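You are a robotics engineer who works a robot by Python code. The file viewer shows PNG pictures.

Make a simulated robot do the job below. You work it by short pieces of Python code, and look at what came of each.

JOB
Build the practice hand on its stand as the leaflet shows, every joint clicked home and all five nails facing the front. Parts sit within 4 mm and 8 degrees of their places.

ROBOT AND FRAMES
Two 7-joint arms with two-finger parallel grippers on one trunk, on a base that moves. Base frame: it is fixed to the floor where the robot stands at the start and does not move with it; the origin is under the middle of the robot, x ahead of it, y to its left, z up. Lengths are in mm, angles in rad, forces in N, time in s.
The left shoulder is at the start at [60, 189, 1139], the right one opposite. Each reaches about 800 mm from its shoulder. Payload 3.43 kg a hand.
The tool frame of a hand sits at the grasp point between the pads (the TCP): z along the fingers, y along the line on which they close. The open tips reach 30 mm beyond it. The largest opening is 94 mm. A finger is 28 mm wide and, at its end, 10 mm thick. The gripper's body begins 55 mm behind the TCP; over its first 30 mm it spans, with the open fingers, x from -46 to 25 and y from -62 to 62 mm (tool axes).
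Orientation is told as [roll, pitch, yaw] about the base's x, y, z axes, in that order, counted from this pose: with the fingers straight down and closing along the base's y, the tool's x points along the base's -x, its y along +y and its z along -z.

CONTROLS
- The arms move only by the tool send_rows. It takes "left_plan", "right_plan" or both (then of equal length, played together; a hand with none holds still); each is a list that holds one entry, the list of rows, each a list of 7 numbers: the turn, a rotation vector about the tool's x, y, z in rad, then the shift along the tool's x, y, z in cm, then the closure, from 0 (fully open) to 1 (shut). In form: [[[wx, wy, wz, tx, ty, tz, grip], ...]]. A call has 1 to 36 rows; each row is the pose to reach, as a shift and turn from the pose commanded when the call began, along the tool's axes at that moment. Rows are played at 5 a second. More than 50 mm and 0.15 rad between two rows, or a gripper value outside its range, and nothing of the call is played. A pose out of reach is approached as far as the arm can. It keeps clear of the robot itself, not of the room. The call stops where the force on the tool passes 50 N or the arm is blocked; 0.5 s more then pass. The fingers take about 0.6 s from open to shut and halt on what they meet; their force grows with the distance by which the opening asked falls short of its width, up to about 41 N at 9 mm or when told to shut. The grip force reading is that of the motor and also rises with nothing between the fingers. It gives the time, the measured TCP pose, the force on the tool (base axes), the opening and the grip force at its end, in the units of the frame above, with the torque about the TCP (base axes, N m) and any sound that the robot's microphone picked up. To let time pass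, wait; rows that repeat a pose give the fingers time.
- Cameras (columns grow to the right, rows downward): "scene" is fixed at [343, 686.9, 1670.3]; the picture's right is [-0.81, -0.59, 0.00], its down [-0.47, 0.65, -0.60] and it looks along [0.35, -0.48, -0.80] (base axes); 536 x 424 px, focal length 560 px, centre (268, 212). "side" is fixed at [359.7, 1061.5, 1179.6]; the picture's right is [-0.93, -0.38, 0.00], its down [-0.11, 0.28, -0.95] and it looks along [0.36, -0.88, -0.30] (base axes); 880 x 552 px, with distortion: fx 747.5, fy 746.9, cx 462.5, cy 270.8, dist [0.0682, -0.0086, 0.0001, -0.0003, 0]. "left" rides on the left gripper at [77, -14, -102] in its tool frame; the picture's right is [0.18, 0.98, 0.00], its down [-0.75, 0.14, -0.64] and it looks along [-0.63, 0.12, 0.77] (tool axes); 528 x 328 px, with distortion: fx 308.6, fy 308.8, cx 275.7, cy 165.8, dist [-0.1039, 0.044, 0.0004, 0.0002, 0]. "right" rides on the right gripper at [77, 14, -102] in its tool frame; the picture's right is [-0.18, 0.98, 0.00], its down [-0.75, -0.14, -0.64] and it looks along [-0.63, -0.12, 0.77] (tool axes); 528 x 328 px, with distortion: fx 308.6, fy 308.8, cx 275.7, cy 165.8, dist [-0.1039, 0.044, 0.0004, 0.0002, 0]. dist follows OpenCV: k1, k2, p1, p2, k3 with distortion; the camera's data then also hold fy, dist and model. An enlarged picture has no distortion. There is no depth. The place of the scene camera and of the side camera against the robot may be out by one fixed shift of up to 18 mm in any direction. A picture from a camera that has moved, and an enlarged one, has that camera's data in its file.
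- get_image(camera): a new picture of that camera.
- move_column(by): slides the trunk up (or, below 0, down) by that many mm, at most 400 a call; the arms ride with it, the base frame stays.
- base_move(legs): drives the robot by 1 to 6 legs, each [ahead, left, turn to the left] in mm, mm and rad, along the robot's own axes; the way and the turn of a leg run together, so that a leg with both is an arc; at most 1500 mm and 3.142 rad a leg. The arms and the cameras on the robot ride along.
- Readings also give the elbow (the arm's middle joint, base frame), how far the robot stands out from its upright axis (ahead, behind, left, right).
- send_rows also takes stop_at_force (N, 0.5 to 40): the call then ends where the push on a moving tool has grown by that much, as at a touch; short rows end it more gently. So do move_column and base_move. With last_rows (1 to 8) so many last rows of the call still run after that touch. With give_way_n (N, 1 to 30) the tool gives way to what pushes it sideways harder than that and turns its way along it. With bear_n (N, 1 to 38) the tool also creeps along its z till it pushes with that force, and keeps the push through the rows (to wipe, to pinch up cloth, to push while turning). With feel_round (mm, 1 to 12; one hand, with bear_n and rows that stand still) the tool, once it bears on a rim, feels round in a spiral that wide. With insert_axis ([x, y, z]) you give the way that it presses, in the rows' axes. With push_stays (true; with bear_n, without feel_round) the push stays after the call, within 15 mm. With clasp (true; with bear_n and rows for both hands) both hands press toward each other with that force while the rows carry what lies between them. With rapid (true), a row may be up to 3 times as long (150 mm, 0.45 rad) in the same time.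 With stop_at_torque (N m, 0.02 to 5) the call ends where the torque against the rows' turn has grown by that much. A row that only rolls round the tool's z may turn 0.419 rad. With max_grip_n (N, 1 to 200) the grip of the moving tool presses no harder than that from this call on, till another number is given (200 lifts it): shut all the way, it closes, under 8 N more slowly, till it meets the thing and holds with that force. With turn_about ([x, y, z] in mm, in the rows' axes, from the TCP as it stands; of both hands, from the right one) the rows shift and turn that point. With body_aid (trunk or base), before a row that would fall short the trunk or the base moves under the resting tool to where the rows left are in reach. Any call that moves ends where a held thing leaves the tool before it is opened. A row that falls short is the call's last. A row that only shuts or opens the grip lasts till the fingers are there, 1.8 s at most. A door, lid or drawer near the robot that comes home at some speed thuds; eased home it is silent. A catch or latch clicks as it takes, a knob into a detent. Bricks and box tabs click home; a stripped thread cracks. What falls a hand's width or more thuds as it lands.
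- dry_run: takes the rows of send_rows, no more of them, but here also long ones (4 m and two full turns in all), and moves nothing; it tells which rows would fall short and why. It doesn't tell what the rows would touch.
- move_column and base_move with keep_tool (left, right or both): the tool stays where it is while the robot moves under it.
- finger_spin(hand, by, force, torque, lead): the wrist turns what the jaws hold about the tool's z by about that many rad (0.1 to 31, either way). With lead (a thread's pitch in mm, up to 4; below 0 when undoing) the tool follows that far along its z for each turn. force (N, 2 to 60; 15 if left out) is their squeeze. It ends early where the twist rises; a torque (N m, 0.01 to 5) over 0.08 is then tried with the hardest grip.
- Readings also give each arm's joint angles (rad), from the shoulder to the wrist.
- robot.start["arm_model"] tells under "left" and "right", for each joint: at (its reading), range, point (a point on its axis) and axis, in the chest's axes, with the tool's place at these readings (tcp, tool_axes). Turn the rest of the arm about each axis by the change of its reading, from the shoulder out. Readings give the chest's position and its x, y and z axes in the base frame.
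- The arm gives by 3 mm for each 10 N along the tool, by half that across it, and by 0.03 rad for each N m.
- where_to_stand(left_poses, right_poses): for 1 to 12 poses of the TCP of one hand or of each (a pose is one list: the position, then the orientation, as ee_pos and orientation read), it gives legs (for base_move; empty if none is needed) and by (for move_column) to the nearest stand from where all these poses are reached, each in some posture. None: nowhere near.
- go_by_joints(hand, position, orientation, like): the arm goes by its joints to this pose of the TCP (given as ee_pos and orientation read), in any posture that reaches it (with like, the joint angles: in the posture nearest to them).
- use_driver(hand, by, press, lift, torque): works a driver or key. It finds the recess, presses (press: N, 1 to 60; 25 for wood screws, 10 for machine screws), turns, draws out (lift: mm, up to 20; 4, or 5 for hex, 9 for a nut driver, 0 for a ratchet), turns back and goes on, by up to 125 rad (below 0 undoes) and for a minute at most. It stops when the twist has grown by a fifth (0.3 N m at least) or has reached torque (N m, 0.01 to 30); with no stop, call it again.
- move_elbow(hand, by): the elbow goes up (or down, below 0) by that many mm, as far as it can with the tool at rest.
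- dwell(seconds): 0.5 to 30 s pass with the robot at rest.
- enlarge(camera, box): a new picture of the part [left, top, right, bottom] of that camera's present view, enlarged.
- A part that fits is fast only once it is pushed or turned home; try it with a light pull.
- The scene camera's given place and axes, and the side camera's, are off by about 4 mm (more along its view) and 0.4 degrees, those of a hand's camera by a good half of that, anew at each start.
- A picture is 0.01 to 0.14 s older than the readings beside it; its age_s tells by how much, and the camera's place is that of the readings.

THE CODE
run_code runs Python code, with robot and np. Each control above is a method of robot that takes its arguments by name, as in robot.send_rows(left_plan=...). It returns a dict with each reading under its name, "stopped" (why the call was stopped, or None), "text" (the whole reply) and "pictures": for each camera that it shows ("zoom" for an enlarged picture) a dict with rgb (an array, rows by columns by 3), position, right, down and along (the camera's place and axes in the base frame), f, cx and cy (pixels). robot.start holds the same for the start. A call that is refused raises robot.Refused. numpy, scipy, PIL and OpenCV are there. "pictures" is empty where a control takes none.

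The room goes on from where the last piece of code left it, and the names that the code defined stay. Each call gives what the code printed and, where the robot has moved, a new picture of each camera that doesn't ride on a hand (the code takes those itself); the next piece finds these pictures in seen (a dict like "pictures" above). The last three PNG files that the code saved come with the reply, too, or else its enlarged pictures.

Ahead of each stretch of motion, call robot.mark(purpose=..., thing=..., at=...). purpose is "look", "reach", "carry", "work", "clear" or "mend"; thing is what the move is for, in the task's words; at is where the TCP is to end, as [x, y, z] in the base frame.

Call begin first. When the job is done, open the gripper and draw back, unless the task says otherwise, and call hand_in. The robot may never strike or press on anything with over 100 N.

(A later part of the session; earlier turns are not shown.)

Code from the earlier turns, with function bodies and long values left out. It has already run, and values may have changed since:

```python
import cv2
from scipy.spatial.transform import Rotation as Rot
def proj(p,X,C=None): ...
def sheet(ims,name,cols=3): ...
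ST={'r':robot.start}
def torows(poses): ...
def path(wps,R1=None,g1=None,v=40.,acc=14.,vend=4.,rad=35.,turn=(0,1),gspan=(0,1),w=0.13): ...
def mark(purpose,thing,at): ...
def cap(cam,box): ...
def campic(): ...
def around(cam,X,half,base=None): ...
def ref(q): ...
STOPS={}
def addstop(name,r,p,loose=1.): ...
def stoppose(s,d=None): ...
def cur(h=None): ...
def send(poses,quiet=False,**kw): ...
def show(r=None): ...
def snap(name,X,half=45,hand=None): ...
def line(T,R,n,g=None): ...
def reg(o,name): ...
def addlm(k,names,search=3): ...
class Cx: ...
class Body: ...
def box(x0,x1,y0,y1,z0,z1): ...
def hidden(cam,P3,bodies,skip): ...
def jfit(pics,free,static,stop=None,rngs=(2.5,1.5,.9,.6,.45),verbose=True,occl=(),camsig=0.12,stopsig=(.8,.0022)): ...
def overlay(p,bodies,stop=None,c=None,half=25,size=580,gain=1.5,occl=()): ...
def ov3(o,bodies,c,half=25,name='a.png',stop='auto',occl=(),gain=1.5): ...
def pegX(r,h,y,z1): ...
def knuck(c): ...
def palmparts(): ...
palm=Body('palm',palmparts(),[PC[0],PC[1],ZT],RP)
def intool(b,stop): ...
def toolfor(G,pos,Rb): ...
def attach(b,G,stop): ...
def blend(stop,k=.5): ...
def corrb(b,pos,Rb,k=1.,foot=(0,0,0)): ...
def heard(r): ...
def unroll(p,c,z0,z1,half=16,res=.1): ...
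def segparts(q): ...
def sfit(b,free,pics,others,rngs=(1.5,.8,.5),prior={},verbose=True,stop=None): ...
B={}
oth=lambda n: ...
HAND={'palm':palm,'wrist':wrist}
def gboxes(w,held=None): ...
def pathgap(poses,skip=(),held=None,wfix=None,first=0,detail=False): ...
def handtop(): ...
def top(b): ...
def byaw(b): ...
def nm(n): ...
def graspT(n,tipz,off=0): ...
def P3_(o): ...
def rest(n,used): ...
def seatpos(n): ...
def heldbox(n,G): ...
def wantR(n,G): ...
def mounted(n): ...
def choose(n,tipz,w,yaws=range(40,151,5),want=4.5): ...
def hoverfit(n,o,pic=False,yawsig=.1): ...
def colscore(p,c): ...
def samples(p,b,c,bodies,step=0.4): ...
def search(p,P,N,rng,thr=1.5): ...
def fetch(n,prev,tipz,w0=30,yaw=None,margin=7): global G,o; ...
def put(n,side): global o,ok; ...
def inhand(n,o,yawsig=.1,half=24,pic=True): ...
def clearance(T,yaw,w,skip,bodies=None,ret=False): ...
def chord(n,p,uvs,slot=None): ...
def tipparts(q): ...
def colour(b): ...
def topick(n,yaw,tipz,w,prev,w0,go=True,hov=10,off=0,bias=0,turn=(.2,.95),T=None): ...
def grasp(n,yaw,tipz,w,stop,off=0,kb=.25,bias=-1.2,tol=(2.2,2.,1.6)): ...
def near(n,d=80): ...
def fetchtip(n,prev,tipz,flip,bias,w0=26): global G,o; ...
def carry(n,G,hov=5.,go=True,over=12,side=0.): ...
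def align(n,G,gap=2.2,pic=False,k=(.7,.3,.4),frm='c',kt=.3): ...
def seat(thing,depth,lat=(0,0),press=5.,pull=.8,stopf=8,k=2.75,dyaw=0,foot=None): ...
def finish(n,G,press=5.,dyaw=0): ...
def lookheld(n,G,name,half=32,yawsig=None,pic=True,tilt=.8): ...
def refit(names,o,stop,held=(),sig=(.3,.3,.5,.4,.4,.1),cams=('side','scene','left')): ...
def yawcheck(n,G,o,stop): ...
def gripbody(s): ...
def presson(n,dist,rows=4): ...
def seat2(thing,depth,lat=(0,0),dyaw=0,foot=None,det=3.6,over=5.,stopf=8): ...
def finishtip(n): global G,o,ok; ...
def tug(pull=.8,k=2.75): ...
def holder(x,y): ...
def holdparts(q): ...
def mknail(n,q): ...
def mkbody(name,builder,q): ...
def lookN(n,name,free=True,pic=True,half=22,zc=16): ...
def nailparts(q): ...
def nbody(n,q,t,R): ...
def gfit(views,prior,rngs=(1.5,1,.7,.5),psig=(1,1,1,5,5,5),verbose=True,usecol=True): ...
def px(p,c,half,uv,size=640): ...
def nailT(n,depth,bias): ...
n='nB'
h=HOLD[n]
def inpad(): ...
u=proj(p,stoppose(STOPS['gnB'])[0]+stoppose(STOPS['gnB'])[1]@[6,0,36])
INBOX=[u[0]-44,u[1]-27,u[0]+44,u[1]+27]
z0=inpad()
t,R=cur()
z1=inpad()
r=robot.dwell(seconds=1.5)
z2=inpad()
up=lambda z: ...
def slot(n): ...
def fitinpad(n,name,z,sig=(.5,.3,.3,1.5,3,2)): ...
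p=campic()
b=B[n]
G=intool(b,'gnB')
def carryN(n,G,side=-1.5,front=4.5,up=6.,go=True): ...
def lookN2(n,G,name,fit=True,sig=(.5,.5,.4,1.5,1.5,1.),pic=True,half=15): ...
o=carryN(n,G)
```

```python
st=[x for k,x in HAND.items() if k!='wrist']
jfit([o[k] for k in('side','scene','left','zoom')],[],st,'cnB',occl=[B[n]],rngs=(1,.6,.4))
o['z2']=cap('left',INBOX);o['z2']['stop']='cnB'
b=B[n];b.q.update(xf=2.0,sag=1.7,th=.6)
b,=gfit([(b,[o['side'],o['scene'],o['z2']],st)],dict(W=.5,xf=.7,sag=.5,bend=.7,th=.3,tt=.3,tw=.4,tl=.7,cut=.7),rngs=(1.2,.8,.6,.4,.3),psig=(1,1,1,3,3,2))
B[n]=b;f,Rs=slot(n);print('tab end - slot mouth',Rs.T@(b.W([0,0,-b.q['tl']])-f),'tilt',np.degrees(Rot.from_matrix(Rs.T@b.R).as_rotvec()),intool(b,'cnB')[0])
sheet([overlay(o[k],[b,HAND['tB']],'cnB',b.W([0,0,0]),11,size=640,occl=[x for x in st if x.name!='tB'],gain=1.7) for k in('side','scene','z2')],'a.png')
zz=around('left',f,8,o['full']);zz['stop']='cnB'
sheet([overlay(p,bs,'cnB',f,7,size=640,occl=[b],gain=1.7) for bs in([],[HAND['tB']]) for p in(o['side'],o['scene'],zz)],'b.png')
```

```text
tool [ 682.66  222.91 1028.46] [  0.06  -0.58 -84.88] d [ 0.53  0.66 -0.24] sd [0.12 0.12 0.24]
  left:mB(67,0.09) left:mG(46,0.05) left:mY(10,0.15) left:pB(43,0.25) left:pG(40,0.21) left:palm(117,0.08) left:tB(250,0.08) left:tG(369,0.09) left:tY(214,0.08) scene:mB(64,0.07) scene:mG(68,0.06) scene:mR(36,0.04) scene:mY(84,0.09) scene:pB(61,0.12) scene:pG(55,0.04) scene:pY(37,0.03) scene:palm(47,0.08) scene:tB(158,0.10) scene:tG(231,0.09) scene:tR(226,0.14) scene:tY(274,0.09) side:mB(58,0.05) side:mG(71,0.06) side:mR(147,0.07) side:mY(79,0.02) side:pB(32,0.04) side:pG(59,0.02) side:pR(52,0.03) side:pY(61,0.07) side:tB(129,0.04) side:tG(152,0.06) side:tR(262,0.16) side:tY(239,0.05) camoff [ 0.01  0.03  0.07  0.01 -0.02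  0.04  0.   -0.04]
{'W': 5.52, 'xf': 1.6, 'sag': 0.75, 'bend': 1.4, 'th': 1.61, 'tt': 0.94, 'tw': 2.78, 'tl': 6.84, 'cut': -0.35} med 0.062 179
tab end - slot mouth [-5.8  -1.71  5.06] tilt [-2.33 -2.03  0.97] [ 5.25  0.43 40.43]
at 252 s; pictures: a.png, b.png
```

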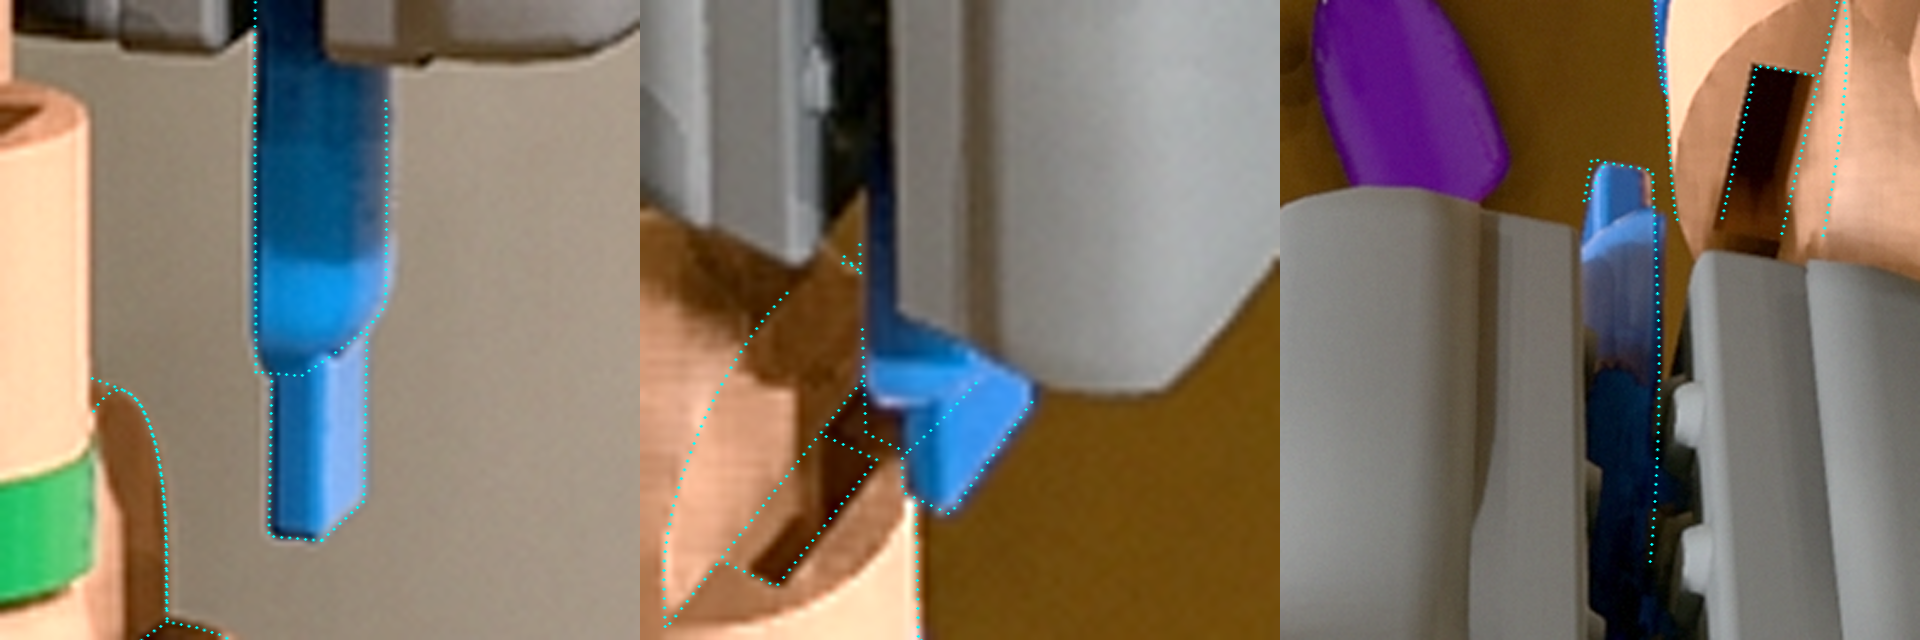

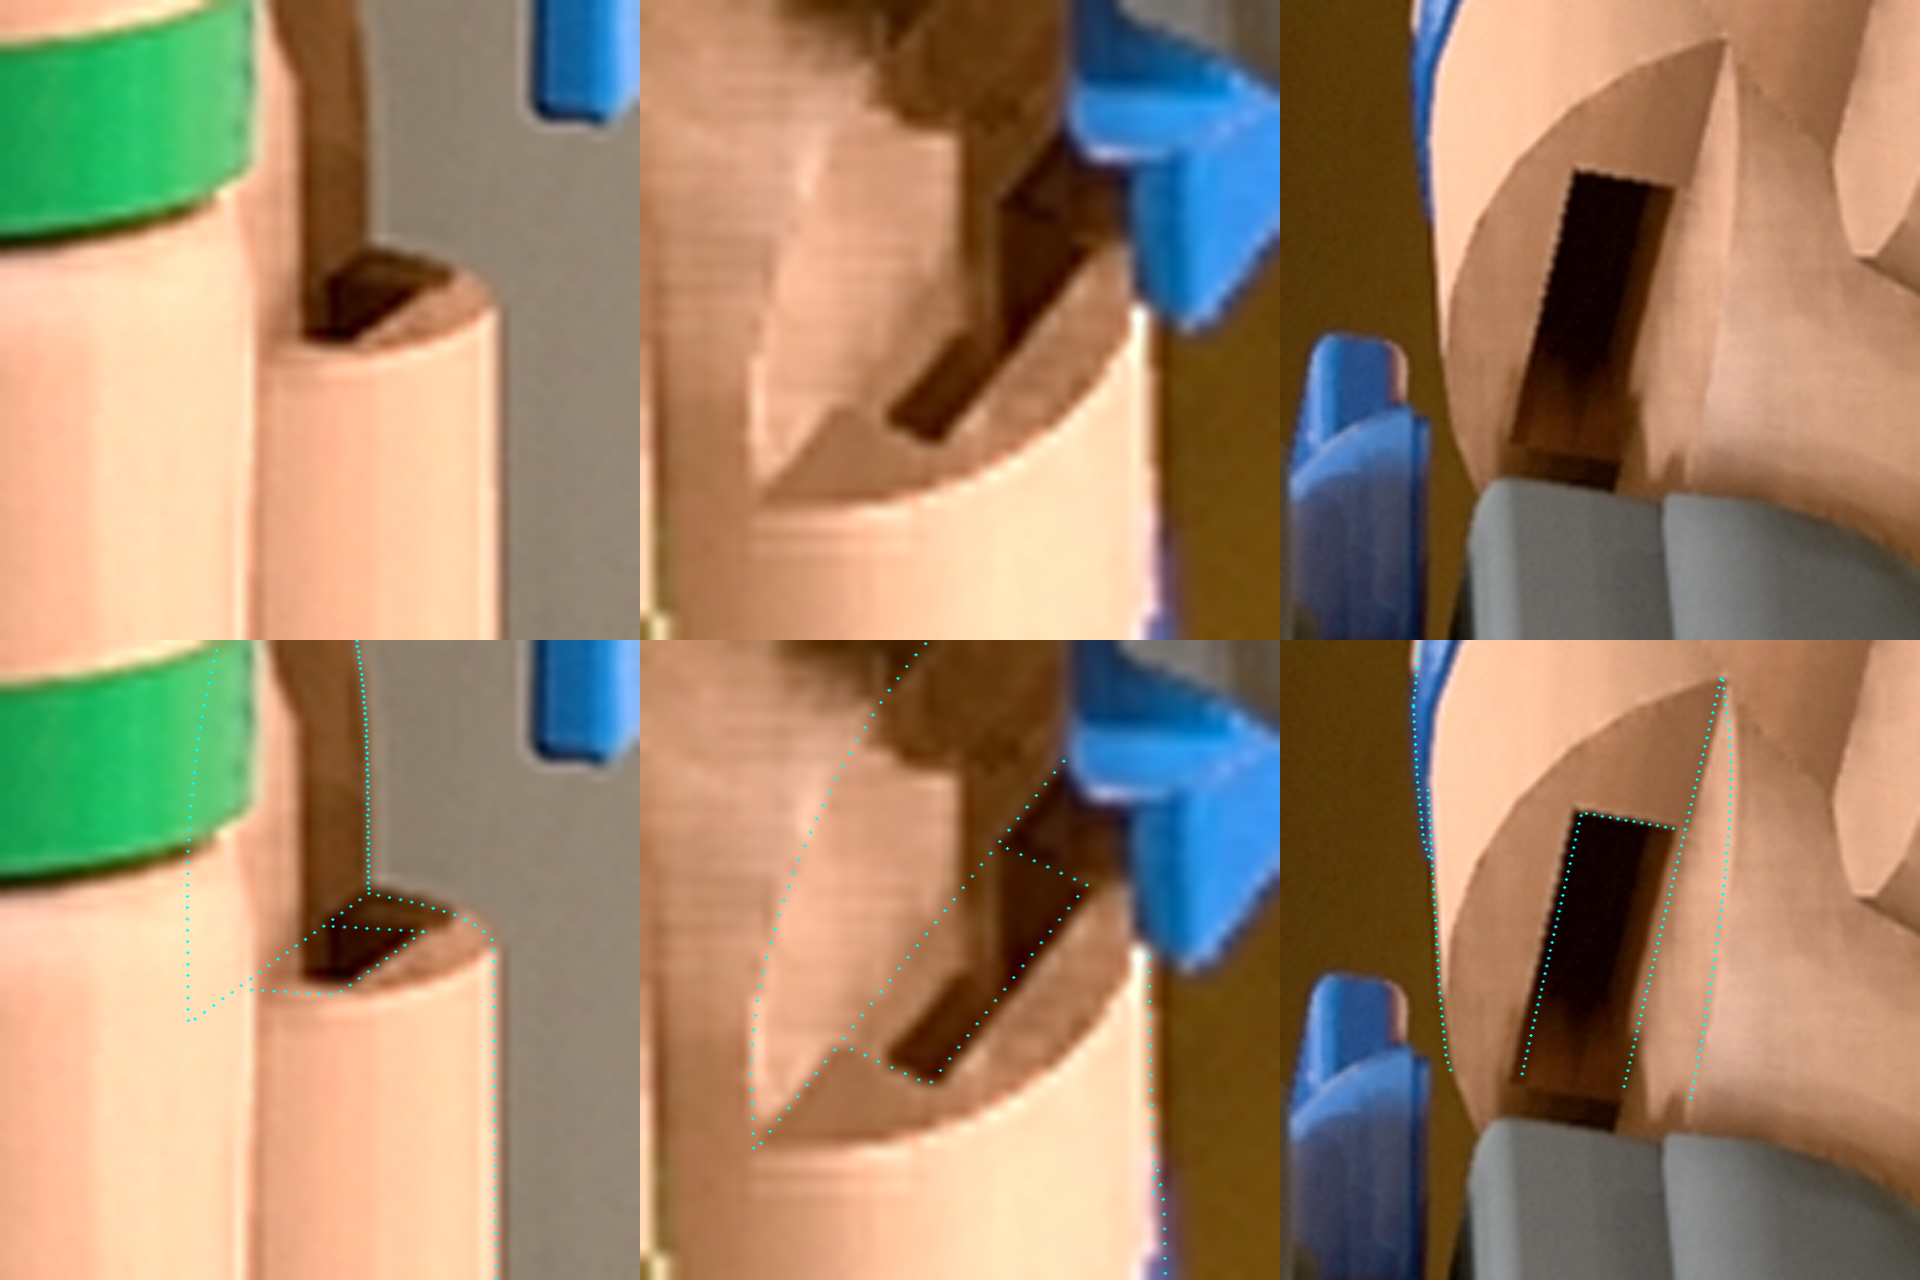

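```python
QB=dict(B['nB'].q);QB.update(tt=.95,tw=2.85,tl=6.5,cut=.4,xf=1.75,sag=1.2,th=1.2,bend=1.4,W=5.45)
tabend=lambda b:b.W([0,0,-b.q['tl']])
e0=tabend(B[n]);Rb=Rs@Rot.from_rotvec(np.radians([-1,-1,0])).as_matrix();B[n]=nbody(n,QB,e0+Rb@[0,0,QB['tl']],Rb)
jfit([o['side'],o['scene'],o['z2']],[(B[n],[.4,.4,.4,1.2,1.2,.7])],[],None,occl=st,rngs=(.7,.5,.35,.3),camsig=.03)
G=intool(B[n],'cnB');print(G[0],Rs.T@(tabend(B[n])-f))
sheet([overlay(o[k],[B[n]],'cnB',B[n].W([0,0,0]),11,size=640,occl=st,gain=1.7) for k in('side','scene','z2')],'b.png')
def alignN(n,frm,aim=(-.5,0,2.0),k=(.6,.3,.4),kt=.5,rows=3):
    b=B[n];f,Rs=slot(n);err=stoppose(STOPS[frm])[0]-cur()[0]
    pos=f+Rs@np.array(aim)+np.array(k)*np.clip(err,-2,2)
    rv=Rot.from_matrix(Rs@b.R.T).as_rotvec()*kt
    T,R=corrb(b,pos,Rot.from_rotvec(rv).as_matrix()@b.R,1,foot=(0,0,-b.q['tl']));mark('carry',nm(n),T-[0,0,aim[2]+6.5])
    t=cur()[0];P=line(T,R,rows)
    for i,(u,uz) in enumerate(((.6,.2),(1.,.6))): P[i]=(t+(T-t)*[u,u,uz],P[i][1],P[i][2])
    return send(P)
alignN(n,'cnB');o=lookN2(n,G,'anB',sig=(.15,.15,.15,.5,.5,.5),half=11)
```

```text
nB at [682.87 227.45 987.57] tilt(rx,ry) [-0.35 -0.73] yaw 5.22 sd [0.06 0.12 0.12] [0.68 0.3  0.48]
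  left:nB(65,0.14) scene:nB(60,0.10) side:nB(125,0.08) camoff [ 0.   -0.    0.    0.    0.01  0.  ]
[ 4.92  0.58 40.85] [-5.78 -1.81  4.98]
t 253.2 pos [686.4, 226.6, 1026.2] ori [ -0.4   -0.23 -84.51] F [0.6, 0.6, -0.4]  T [-0.01, 0.03, -0.02] w 2.4 gf 9.3 stop None
    cmd [ 688.72  225.22 1026.54] [ -0.75  -0.08 -84.91]
nB at [686.88 230.18 985.13] tilt(rx,ry) [-0.08 -0.61] yaw 5.55 sd [0.06 0.09 0.09] [0.45 0.36 0.42]
tool [ 686.81  225.35 1025.93] [ -0.25  -0.21 -84.43] d [ 0.33 -0.78 -0.08] sd [0.11 0.12 0.24]
  left:mB(52,0.10) left:mG(37,0.06) left:mY(15,0.32) left:nB(41,0.11) left:pB(37,0.20) left:pG(28,0.45) left:pY(1,0.16) left:palm(111,0.10) left:tB(123,0.08) left:tG(349,0.07) left:tY(225,0.07) scene:mB(64,0.07) scene:mG(68,0.06) scene:mR(36,0.04) scene:mY(84,0.10) scene:nB(31,0.14) scene:pB(63,0.12) scene:pG(55,0.04) scene:pY(37,0.03) scene:palm(48,0.08) scene:tB(103,0.08) scene:tG(235,0.10) scene:tR(227,0.14) scene:tY(275,0.09) side:mB(58,0.05) side:mG(71,0.05) side:mR(147,0.08) side:mY(79,0.03) side:nB(91,0.11) side:pB(32,0.04) side:pG(59,0.02) side:pR(52,0.03) side:pY(61,0.08) side:tB(83,0.06) side:tG(155,0.06) side:tR(244,0.15) side:tY(229,0.04) camoff [ 0.02  0.03  0.07  0.   -0.02  0.01  0.01 -0.03]
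in tool [ 4.95  0.71 40.78] was [ 4.92  0.58 40.85]
err [-1.91  0.13 -0.61] [-0.08 -0.51  0.48]
tab end - slot mouth [-1.55  0.59  2.56] tilt [-0.07 -0.86  0.43]
at 253 s; pictures: scene, side, b.png, a.png
```

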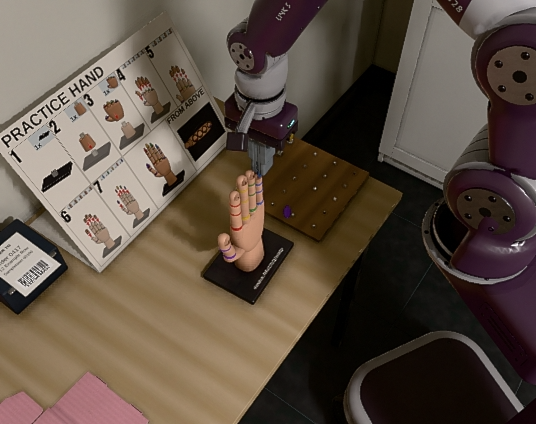

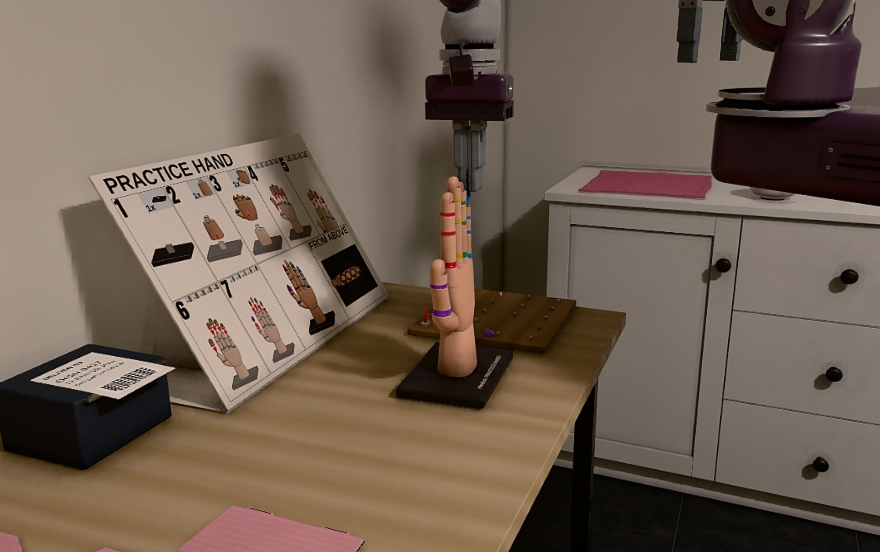

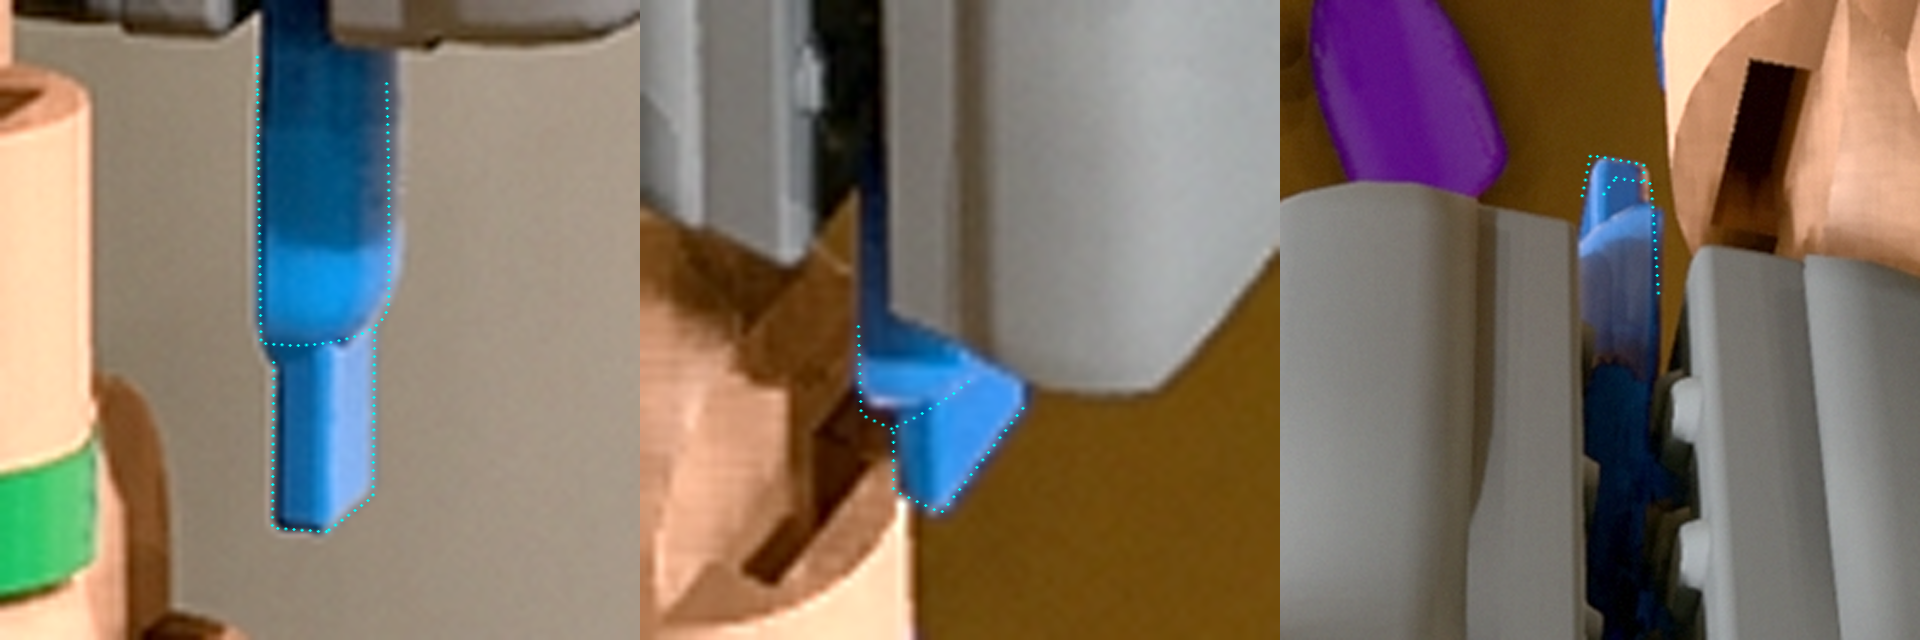

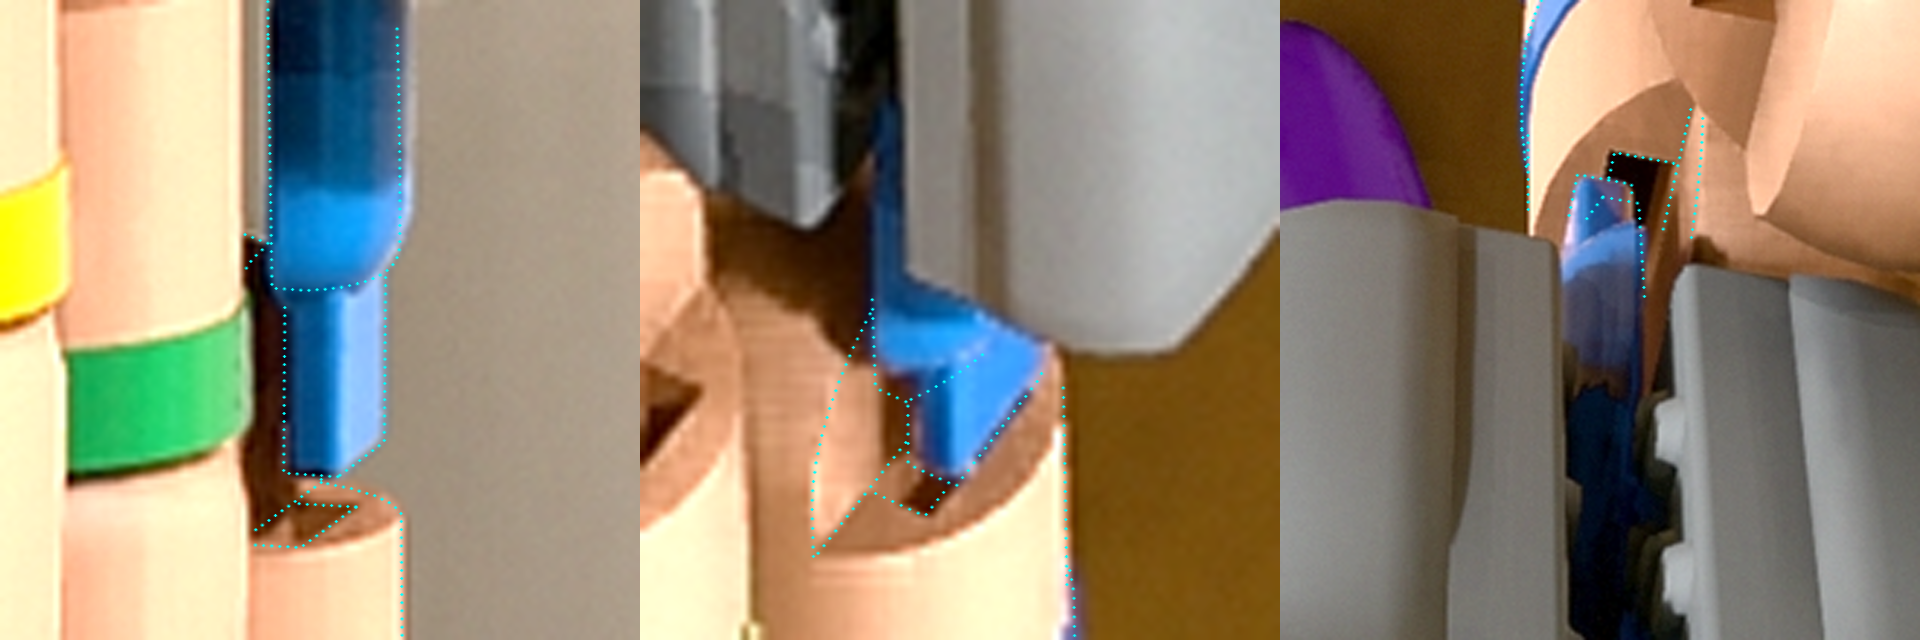

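```python
def nudge(n,d,rows=2,purpose='carry',**kw):
    f,Rs=slot(n);t,R=cur();d=Rs@np.array(d,float);mark(purpose,nm(n),t+d)
    return send([(t+d*u,R,ST['g']) for u in np.linspace(0,1,rows+1)[1:]],**kw)
G=intool(B[n],'anB');nudge(n,(1.5,-.55,-1.2));o=lookN2(n,G,'a2nB',sig=(.15,.15,.15,.5,.5,.5),half=9)
```

```text
t 254.1 pos [688.2, 226.8, 1025.8] ori [ -0.4   -0.23 -84.51] F [-0.5, -0.9, 0.4]  T [0.03, 0.01, -0.01] w 2.4 gf 9.0 stop None
    cmd [ 690.26  224.81 1025.33] [ -0.75  -0.08 -84.91]
nB at [688.65 231.22 984.74] tilt(rx,ry) [-0.2  -0.54] yaw 5.45 sd [0.06 0.09 0.1 ] [0.46 0.4  0.44]
tool [ 688.6   226.39 1025.51] [ -0.23  -0.22 -84.46] d [ 0.64 -0.19 -0.02] sd [0.11 0.13 0.26]
  left:mB(52,0.09) left:mG(39,0.07) left:mY(11,0.30) left:nB(39,0.11) left:pB(37,0.21) left:pG(29,0.34) left:pY(2,0.07) left:palm(105,0.09) left:tB(86,0.06) left:tG(352,0.07) left:tY(226,0.08) scene:mB(64,0.09) scene:mG(69,0.06) scene:mR(38,0.06) scene:mY(83,0.10) scene:nB(34,0.11) scene:pB(63,0.11) scene:pG(54,0.03) scene:pY(37,0.02) scene:palm(45,0.08) scene:tB(101,0.12) scene:tG(233,0.10) scene:tR(230,0.15) scene:tY(277,0.09) side:mB(58,0.07) side:mG(71,0.05) side:mR(145,0.07) side:mY(79,0.02) side:nB(47,0.07) side:pB(32,0.07) side:pG(59,0.03) side:pR(51,0.02) side:pY(61,0.08) side:tB(80,0.10) side:tG(141,0.05) side:tR(259,0.16) side:tY(234,0.05) camoff [-0.04  0.02  0.03 -0.   -0.02  0.01 -0.   -0.02]
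in tool [ 4.96  0.68 40.75] was [ 4.95  0.71 40.78]
err [-1.66  1.58  0.18] [-0.1  -0.53  0.45]
tab end - slot mouth [0.31 1.45 2.19] tilt [-0.19 -0.78  0.33]
at 254 s; pictures: scene, side, a.png
```

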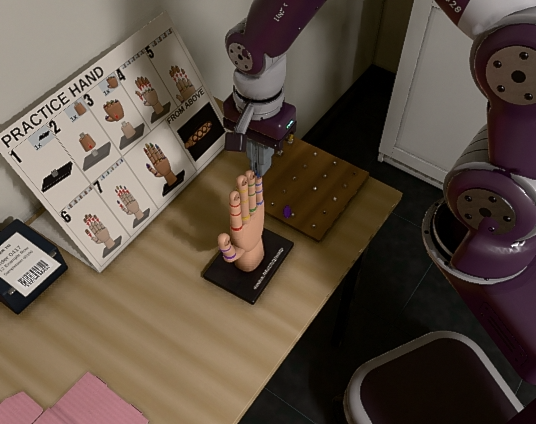

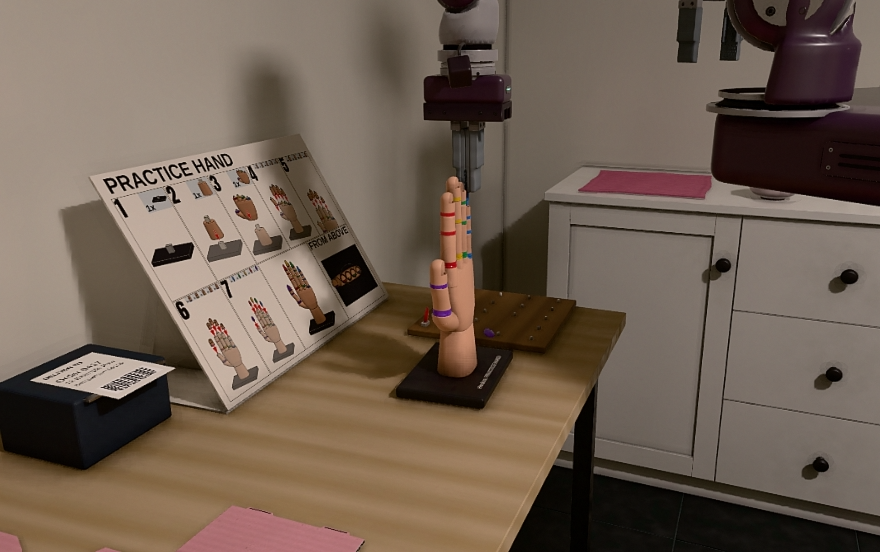

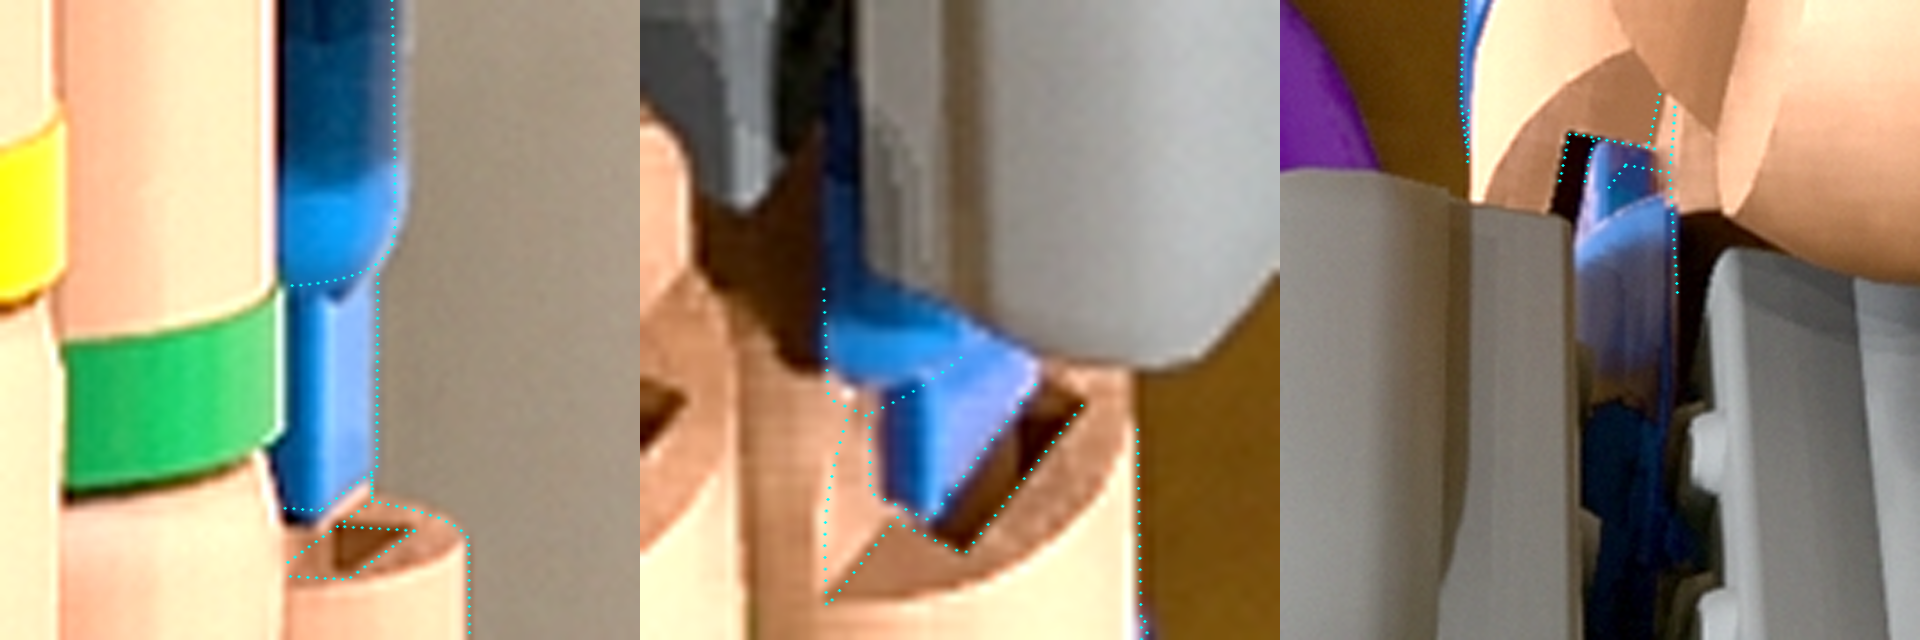

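```python
G=intool(B[n],'a2nB');t,R=cur();f,Rs=slot(n);mark('work',nm(n),t-[0,0,8.5])
r=send([(t+Rs@np.array(d),R,1.0) for d in((0,-.9,-.4),(0,-1.3,-1.2),(0,-1.3,-2.2),(0,-1.3,-3.2))],stop_at_force=2.5)
o=lookN2(n,G,'a3nB',sig=(.15,.15,.15,.5,.5,.5),half=9)
```

```text
t 255.3 pos [689.5, 223.8, 1022.5] ori [ -0.4   -0.23 -84.51] F [-0.3, -0.4, 0.0]  T [0.02, 0.01, -0.02] w 2.4 gf 9.3 stop None
    cmd [ 690.36  223.51 1022.13] [ -0.75  -0.08 -84.91]
nB at [688.88 229.58 980.79] tilt(rx,ry) [-0.17 -0.59] yaw 5.28 sd [0.07 0.12 0.12] [0.49 0.46 0.44]
tool [ 688.85  224.69 1021.46] [ -0.26  -0.19 -84.5 ] d [-0.76  0.71 -0.45] sd [0.11 0.12 0.24]
  left:mB(56,0.11) left:mG(40,0.06) left:mY(12,0.23) left:nB(24,0.26) left:pB(38,0.25) left:pG(30,0.28) left:pY(1,0.17) left:palm(105,0.08) left:tB(102,0.09) left:tG(363,0.07) left:tY(220,0.08) scene:mB(64,0.10) scene:mG(69,0.07) scene:mR(36,0.06) scene:mY(85,0.09) scene:nB(16,0.31) scene:pB(64,0.11) scene:pG(54,0.03) scene:pY(37,0.02) scene:palm(45,0.10) scene:tB(94,0.11) scene:tG(233,0.10) scene:tR(236,0.15) scene:tY(274,0.08) side:mB(58,0.06) side:mG(72,0.05) side:mR(147,0.07) side:mY(79,0.03) side:nB(38,0.09) side:pB(32,0.06) side:pG(59,0.03) side:pR(51,0.03) side:pY(61,0.08) side:tB(67,0.08) side:tG(143,0.05) side:tR(269,0.15) side:tY(232,0.05) camoff [-0.06 -0.01  0.03 -0.08 -0.01  0.02  0.01 -0.01]
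in tool [ 5.    0.68 40.64] was [ 4.96  0.68 40.75]
err [-1.51  1.18 -0.68] [-0.06 -0.49  0.41]
tab end - slot mouth [ 0.41 -0.2  -1.76] tilt [-0.16 -0.83  0.16]
at 255 s; pictures: scene, side, a.png
```

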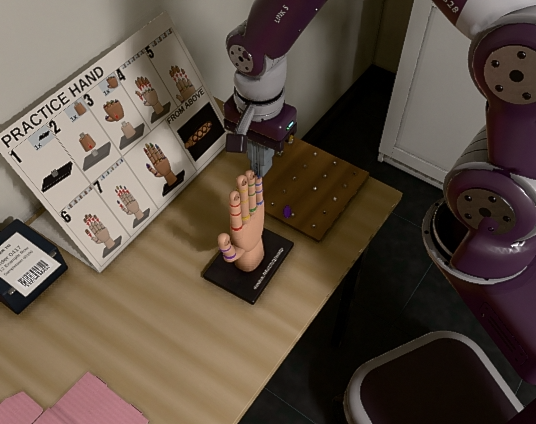

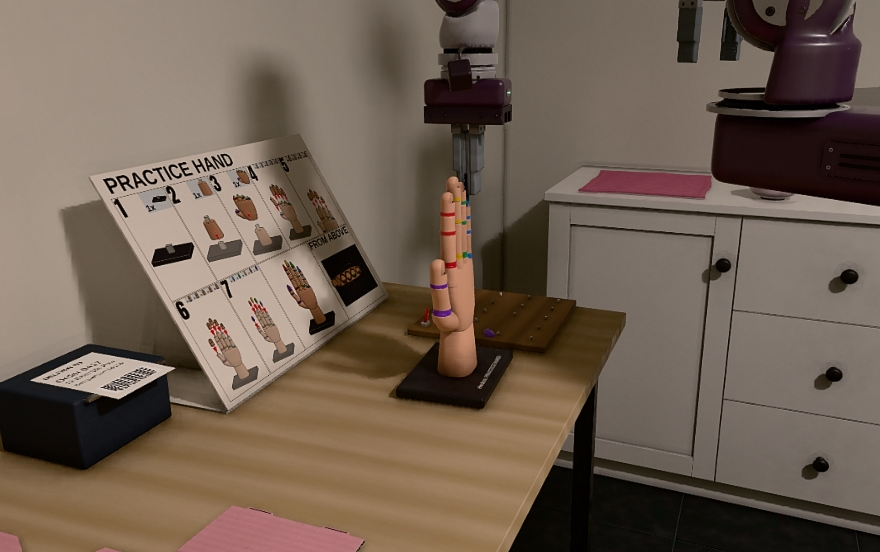

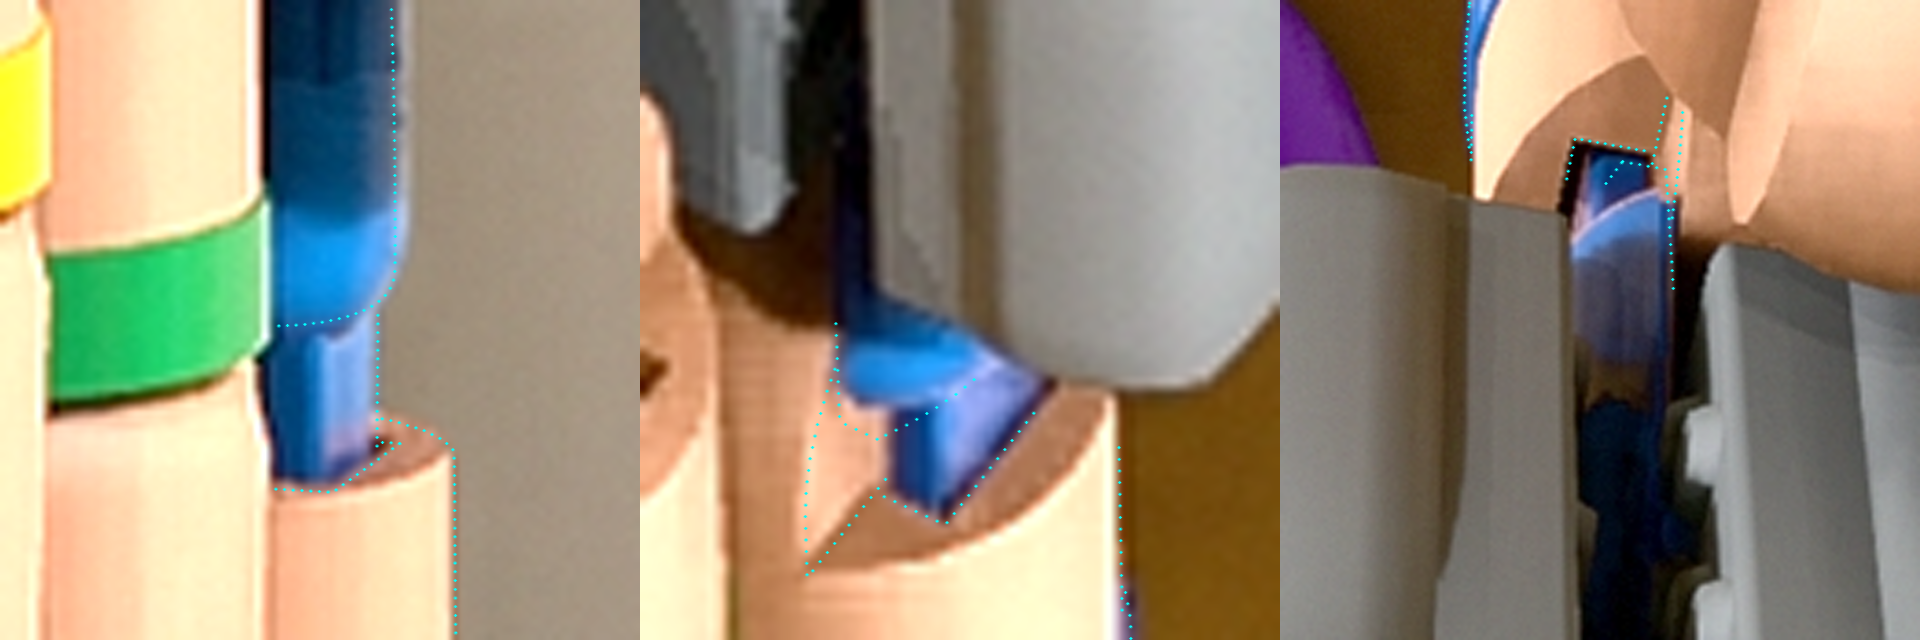

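```python
G=intool(B[n],'a3nB');t,R=cur();mark('work',nm(n),t-[0,0,4.8])
r=send([(t-[0,0,d],R,1.0) for d in(1.5,3,4.3,5.5,6.7)],stop_at_force=11)
o=lookN2(n,G,'inB',sig=(.2,.2,.6,1,1,.5),half=13)
```

```text
t 256.5 pos [688.2, 225.3, 1019.0] ori [ -0.29  -0.11 -84.45] F [-0.7, -1.2, 9.5]  T [0.03, 0.02, 0.0] w 2.4 gf 9.7 stop None
    ['heard: snap']
    cmd [ 690.36  223.51 1015.43] [ -0.75  -0.08 -84.91]
nB at [688.22 230.11 978.15] tilt(rx,ry) [-0.01 -1.01] yaw 5.19 sd [0.1  0.17 0.17] [0.95 0.84 0.45]
tool [ 688.08  225.21 1018.66] [ -0.09  -0.2  -84.47] d [-0.46  0.44  0.01] sd [0.11 0.12 0.25]
  left:mB(55,0.13) left:mG(36,0.06) left:mY(16,0.27) left:nB(18,0.14) left:pB(36,0.15) left:pG(28,0.38) left:pY(4,0.09) left:palm(108,0.11) left:tB(59,0.05) left:tG(370,0.08) left:tY(231,0.09) scene:mB(64,0.08) scene:mG(70,0.06) scene:mR(38,0.05) scene:mY(84,0.13) scene:nB(18,0.24) scene:pB(64,0.10) scene:pG(56,0.04) scene:pY(37,0.04) scene:palm(50,0.07) scene:tB(82,0.11) scene:tG(233,0.10) scene:tR(246,0.13) scene:tY(279,0.09) side:mB(58,0.10) side:mG(71,0.07) side:mR(146,0.08) side:mY(79,0.03) side:nB(30,0.06) side:pB(32,0.10) side:pG(59,0.03) side:pR(51,0.03) side:pY(61,0.09) side:tB(65,0.06) side:tG(145,0.06) side:tR(277,0.13) side:tY(230,0.05) camoff [-0.03 -0.02  0.11 -0.19 -0.01  0.01  0.01 -0.02]
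in tool [ 5.01  0.68 40.49] was [ 5.    0.68 40.64]
err [-2.28  1.7   3.22] [-0.06 -0.67  0.44]
tab end - slot mouth [-0.14  0.41 -4.4 ] tilt [-0.03 -1.26  0.07]
at 257 s; pictures: scene, side, a.png
```

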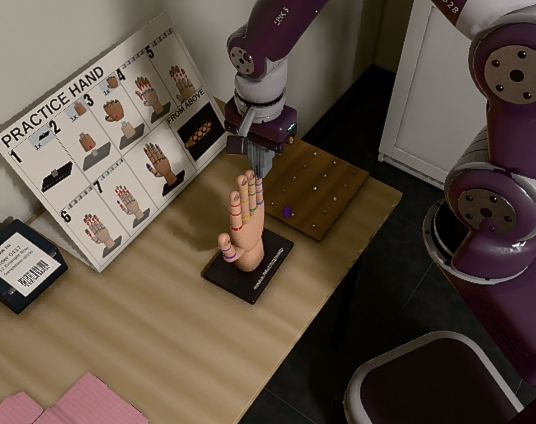

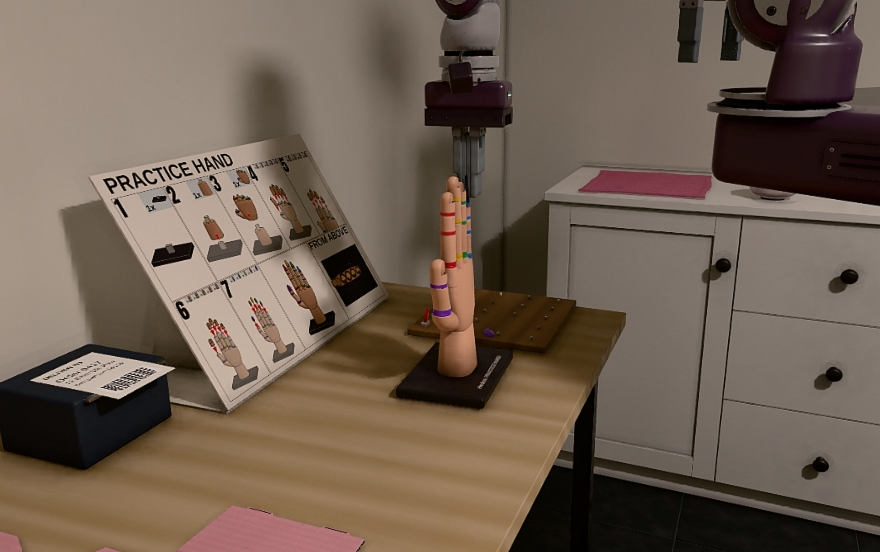

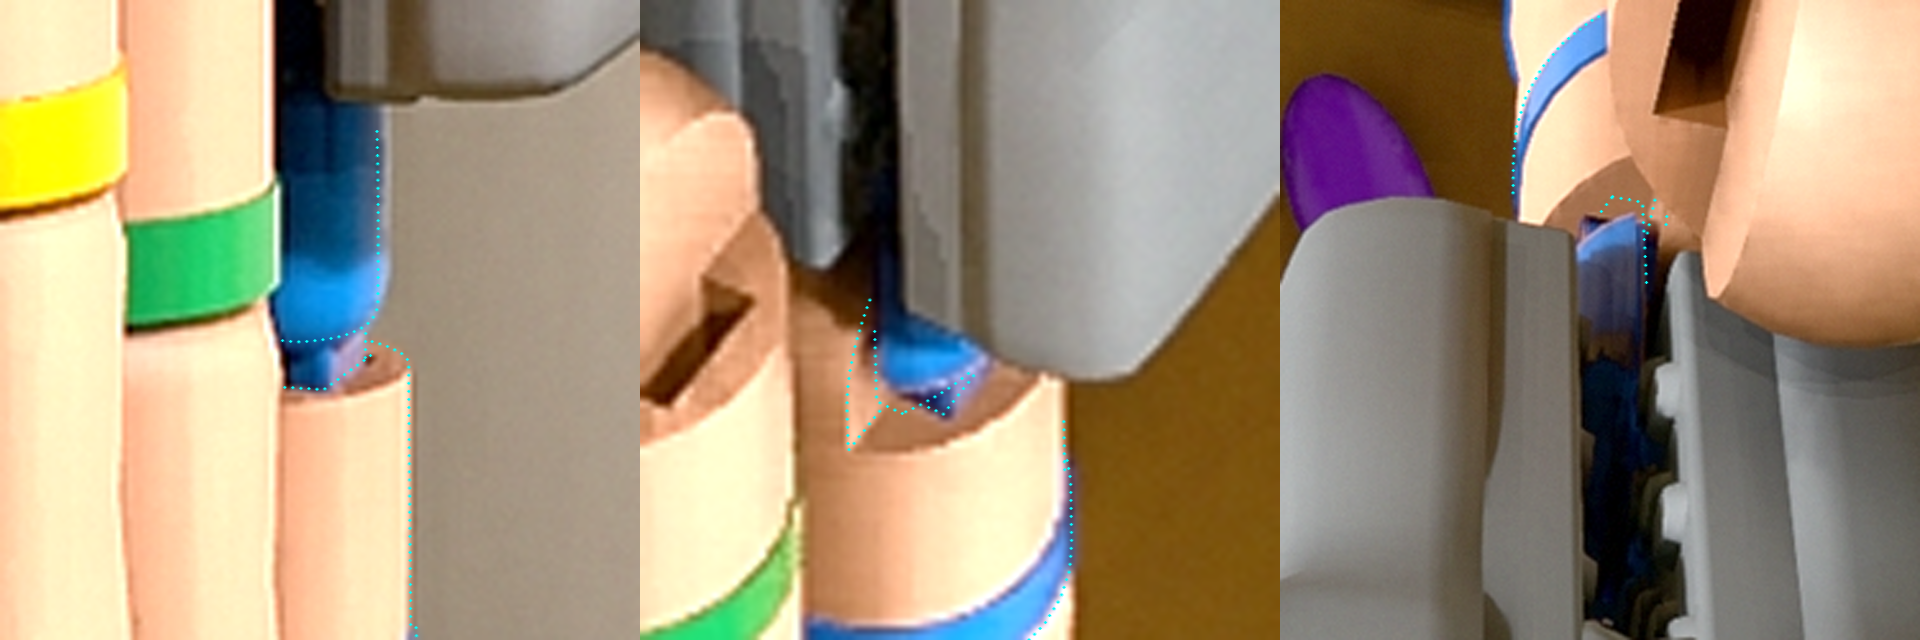

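```python
G=intool(B[n],'inB');ok=tug();o=lookN2(n,G,'jnB',sig=(.2,.2,.6,1,1,.5),half=13)
```

```text
t 257.4 pos [688.5, 225.7, 1019.3] ori [ -0.46  -0.17 -84.45] F [0.2, 0.8, -2.6]  T [0.02, 0.03, 0.03] w 2.3 gf 9.3 stop None
    cmd [ 690.36  223.51 1021.09] [ -0.75  -0.08 -84.91]
pull -2.6 holds
nB at [688.43 230.07 978.48] tilt(rx,ry) [ 0.14 -0.93] yaw 5.00 sd [0.09 0.18 0.16] [0.95 0.78 0.44]
tool [ 688.48  225.21 1018.96] [ -0.3   -0.16 -84.48] d [-0.23 -0.64  0.12] sd [0.11 0.12 0.25]
  left:mB(50,0.11) left:mG(39,0.08) left:mY(13,0.27) left:nB(20,0.11) left:pB(39,0.21) left:pG(27,0.20) left:pY(1,0.20) left:palm(105,0.10) left:tB(51,0.06) left:tG(353,0.07) left:tY(218,0.08) scene:mB(64,0.09) scene:mG(70,0.08) scene:mR(33,0.04) scene:mY(85,0.11) scene:nB(15,0.25) scene:pB(62,0.10) scene:pG(51,0.03) scene:pY(37,0.02) scene:palm(47,0.10) scene:tB(81,0.13) scene:tG(233,0.10) scene:tR(248,0.14) scene:tY(278,0.08) side:mB(58,0.06) side:mG(72,0.05) side:mR(146,0.07) side:mY(79,0.03) side:nB(34,0.07) side:pB(32,0.06) side:pG(59,0.04) side:pR(51,0.02) side:pY(61,0.08) side:tB(68,0.07) side:tG(142,0.05) side:tR(275,0.12) side:tY(232,0.04) camoff [-0.08  0.01  0.   -0.07 -0.01  0.    0.01 -0.03]
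in tool [ 4.96  0.63 40.47] was [ 5.01  0.68 40.49]
err [-1.87  1.7  -2.12] [-0.04 -0.45  0.43]
tab end - slot mouth [ 0.06  0.37 -4.08] tilt [ 0.12 -1.2  -0.11]
at 257 s; pictures: scene, side, a.png
```

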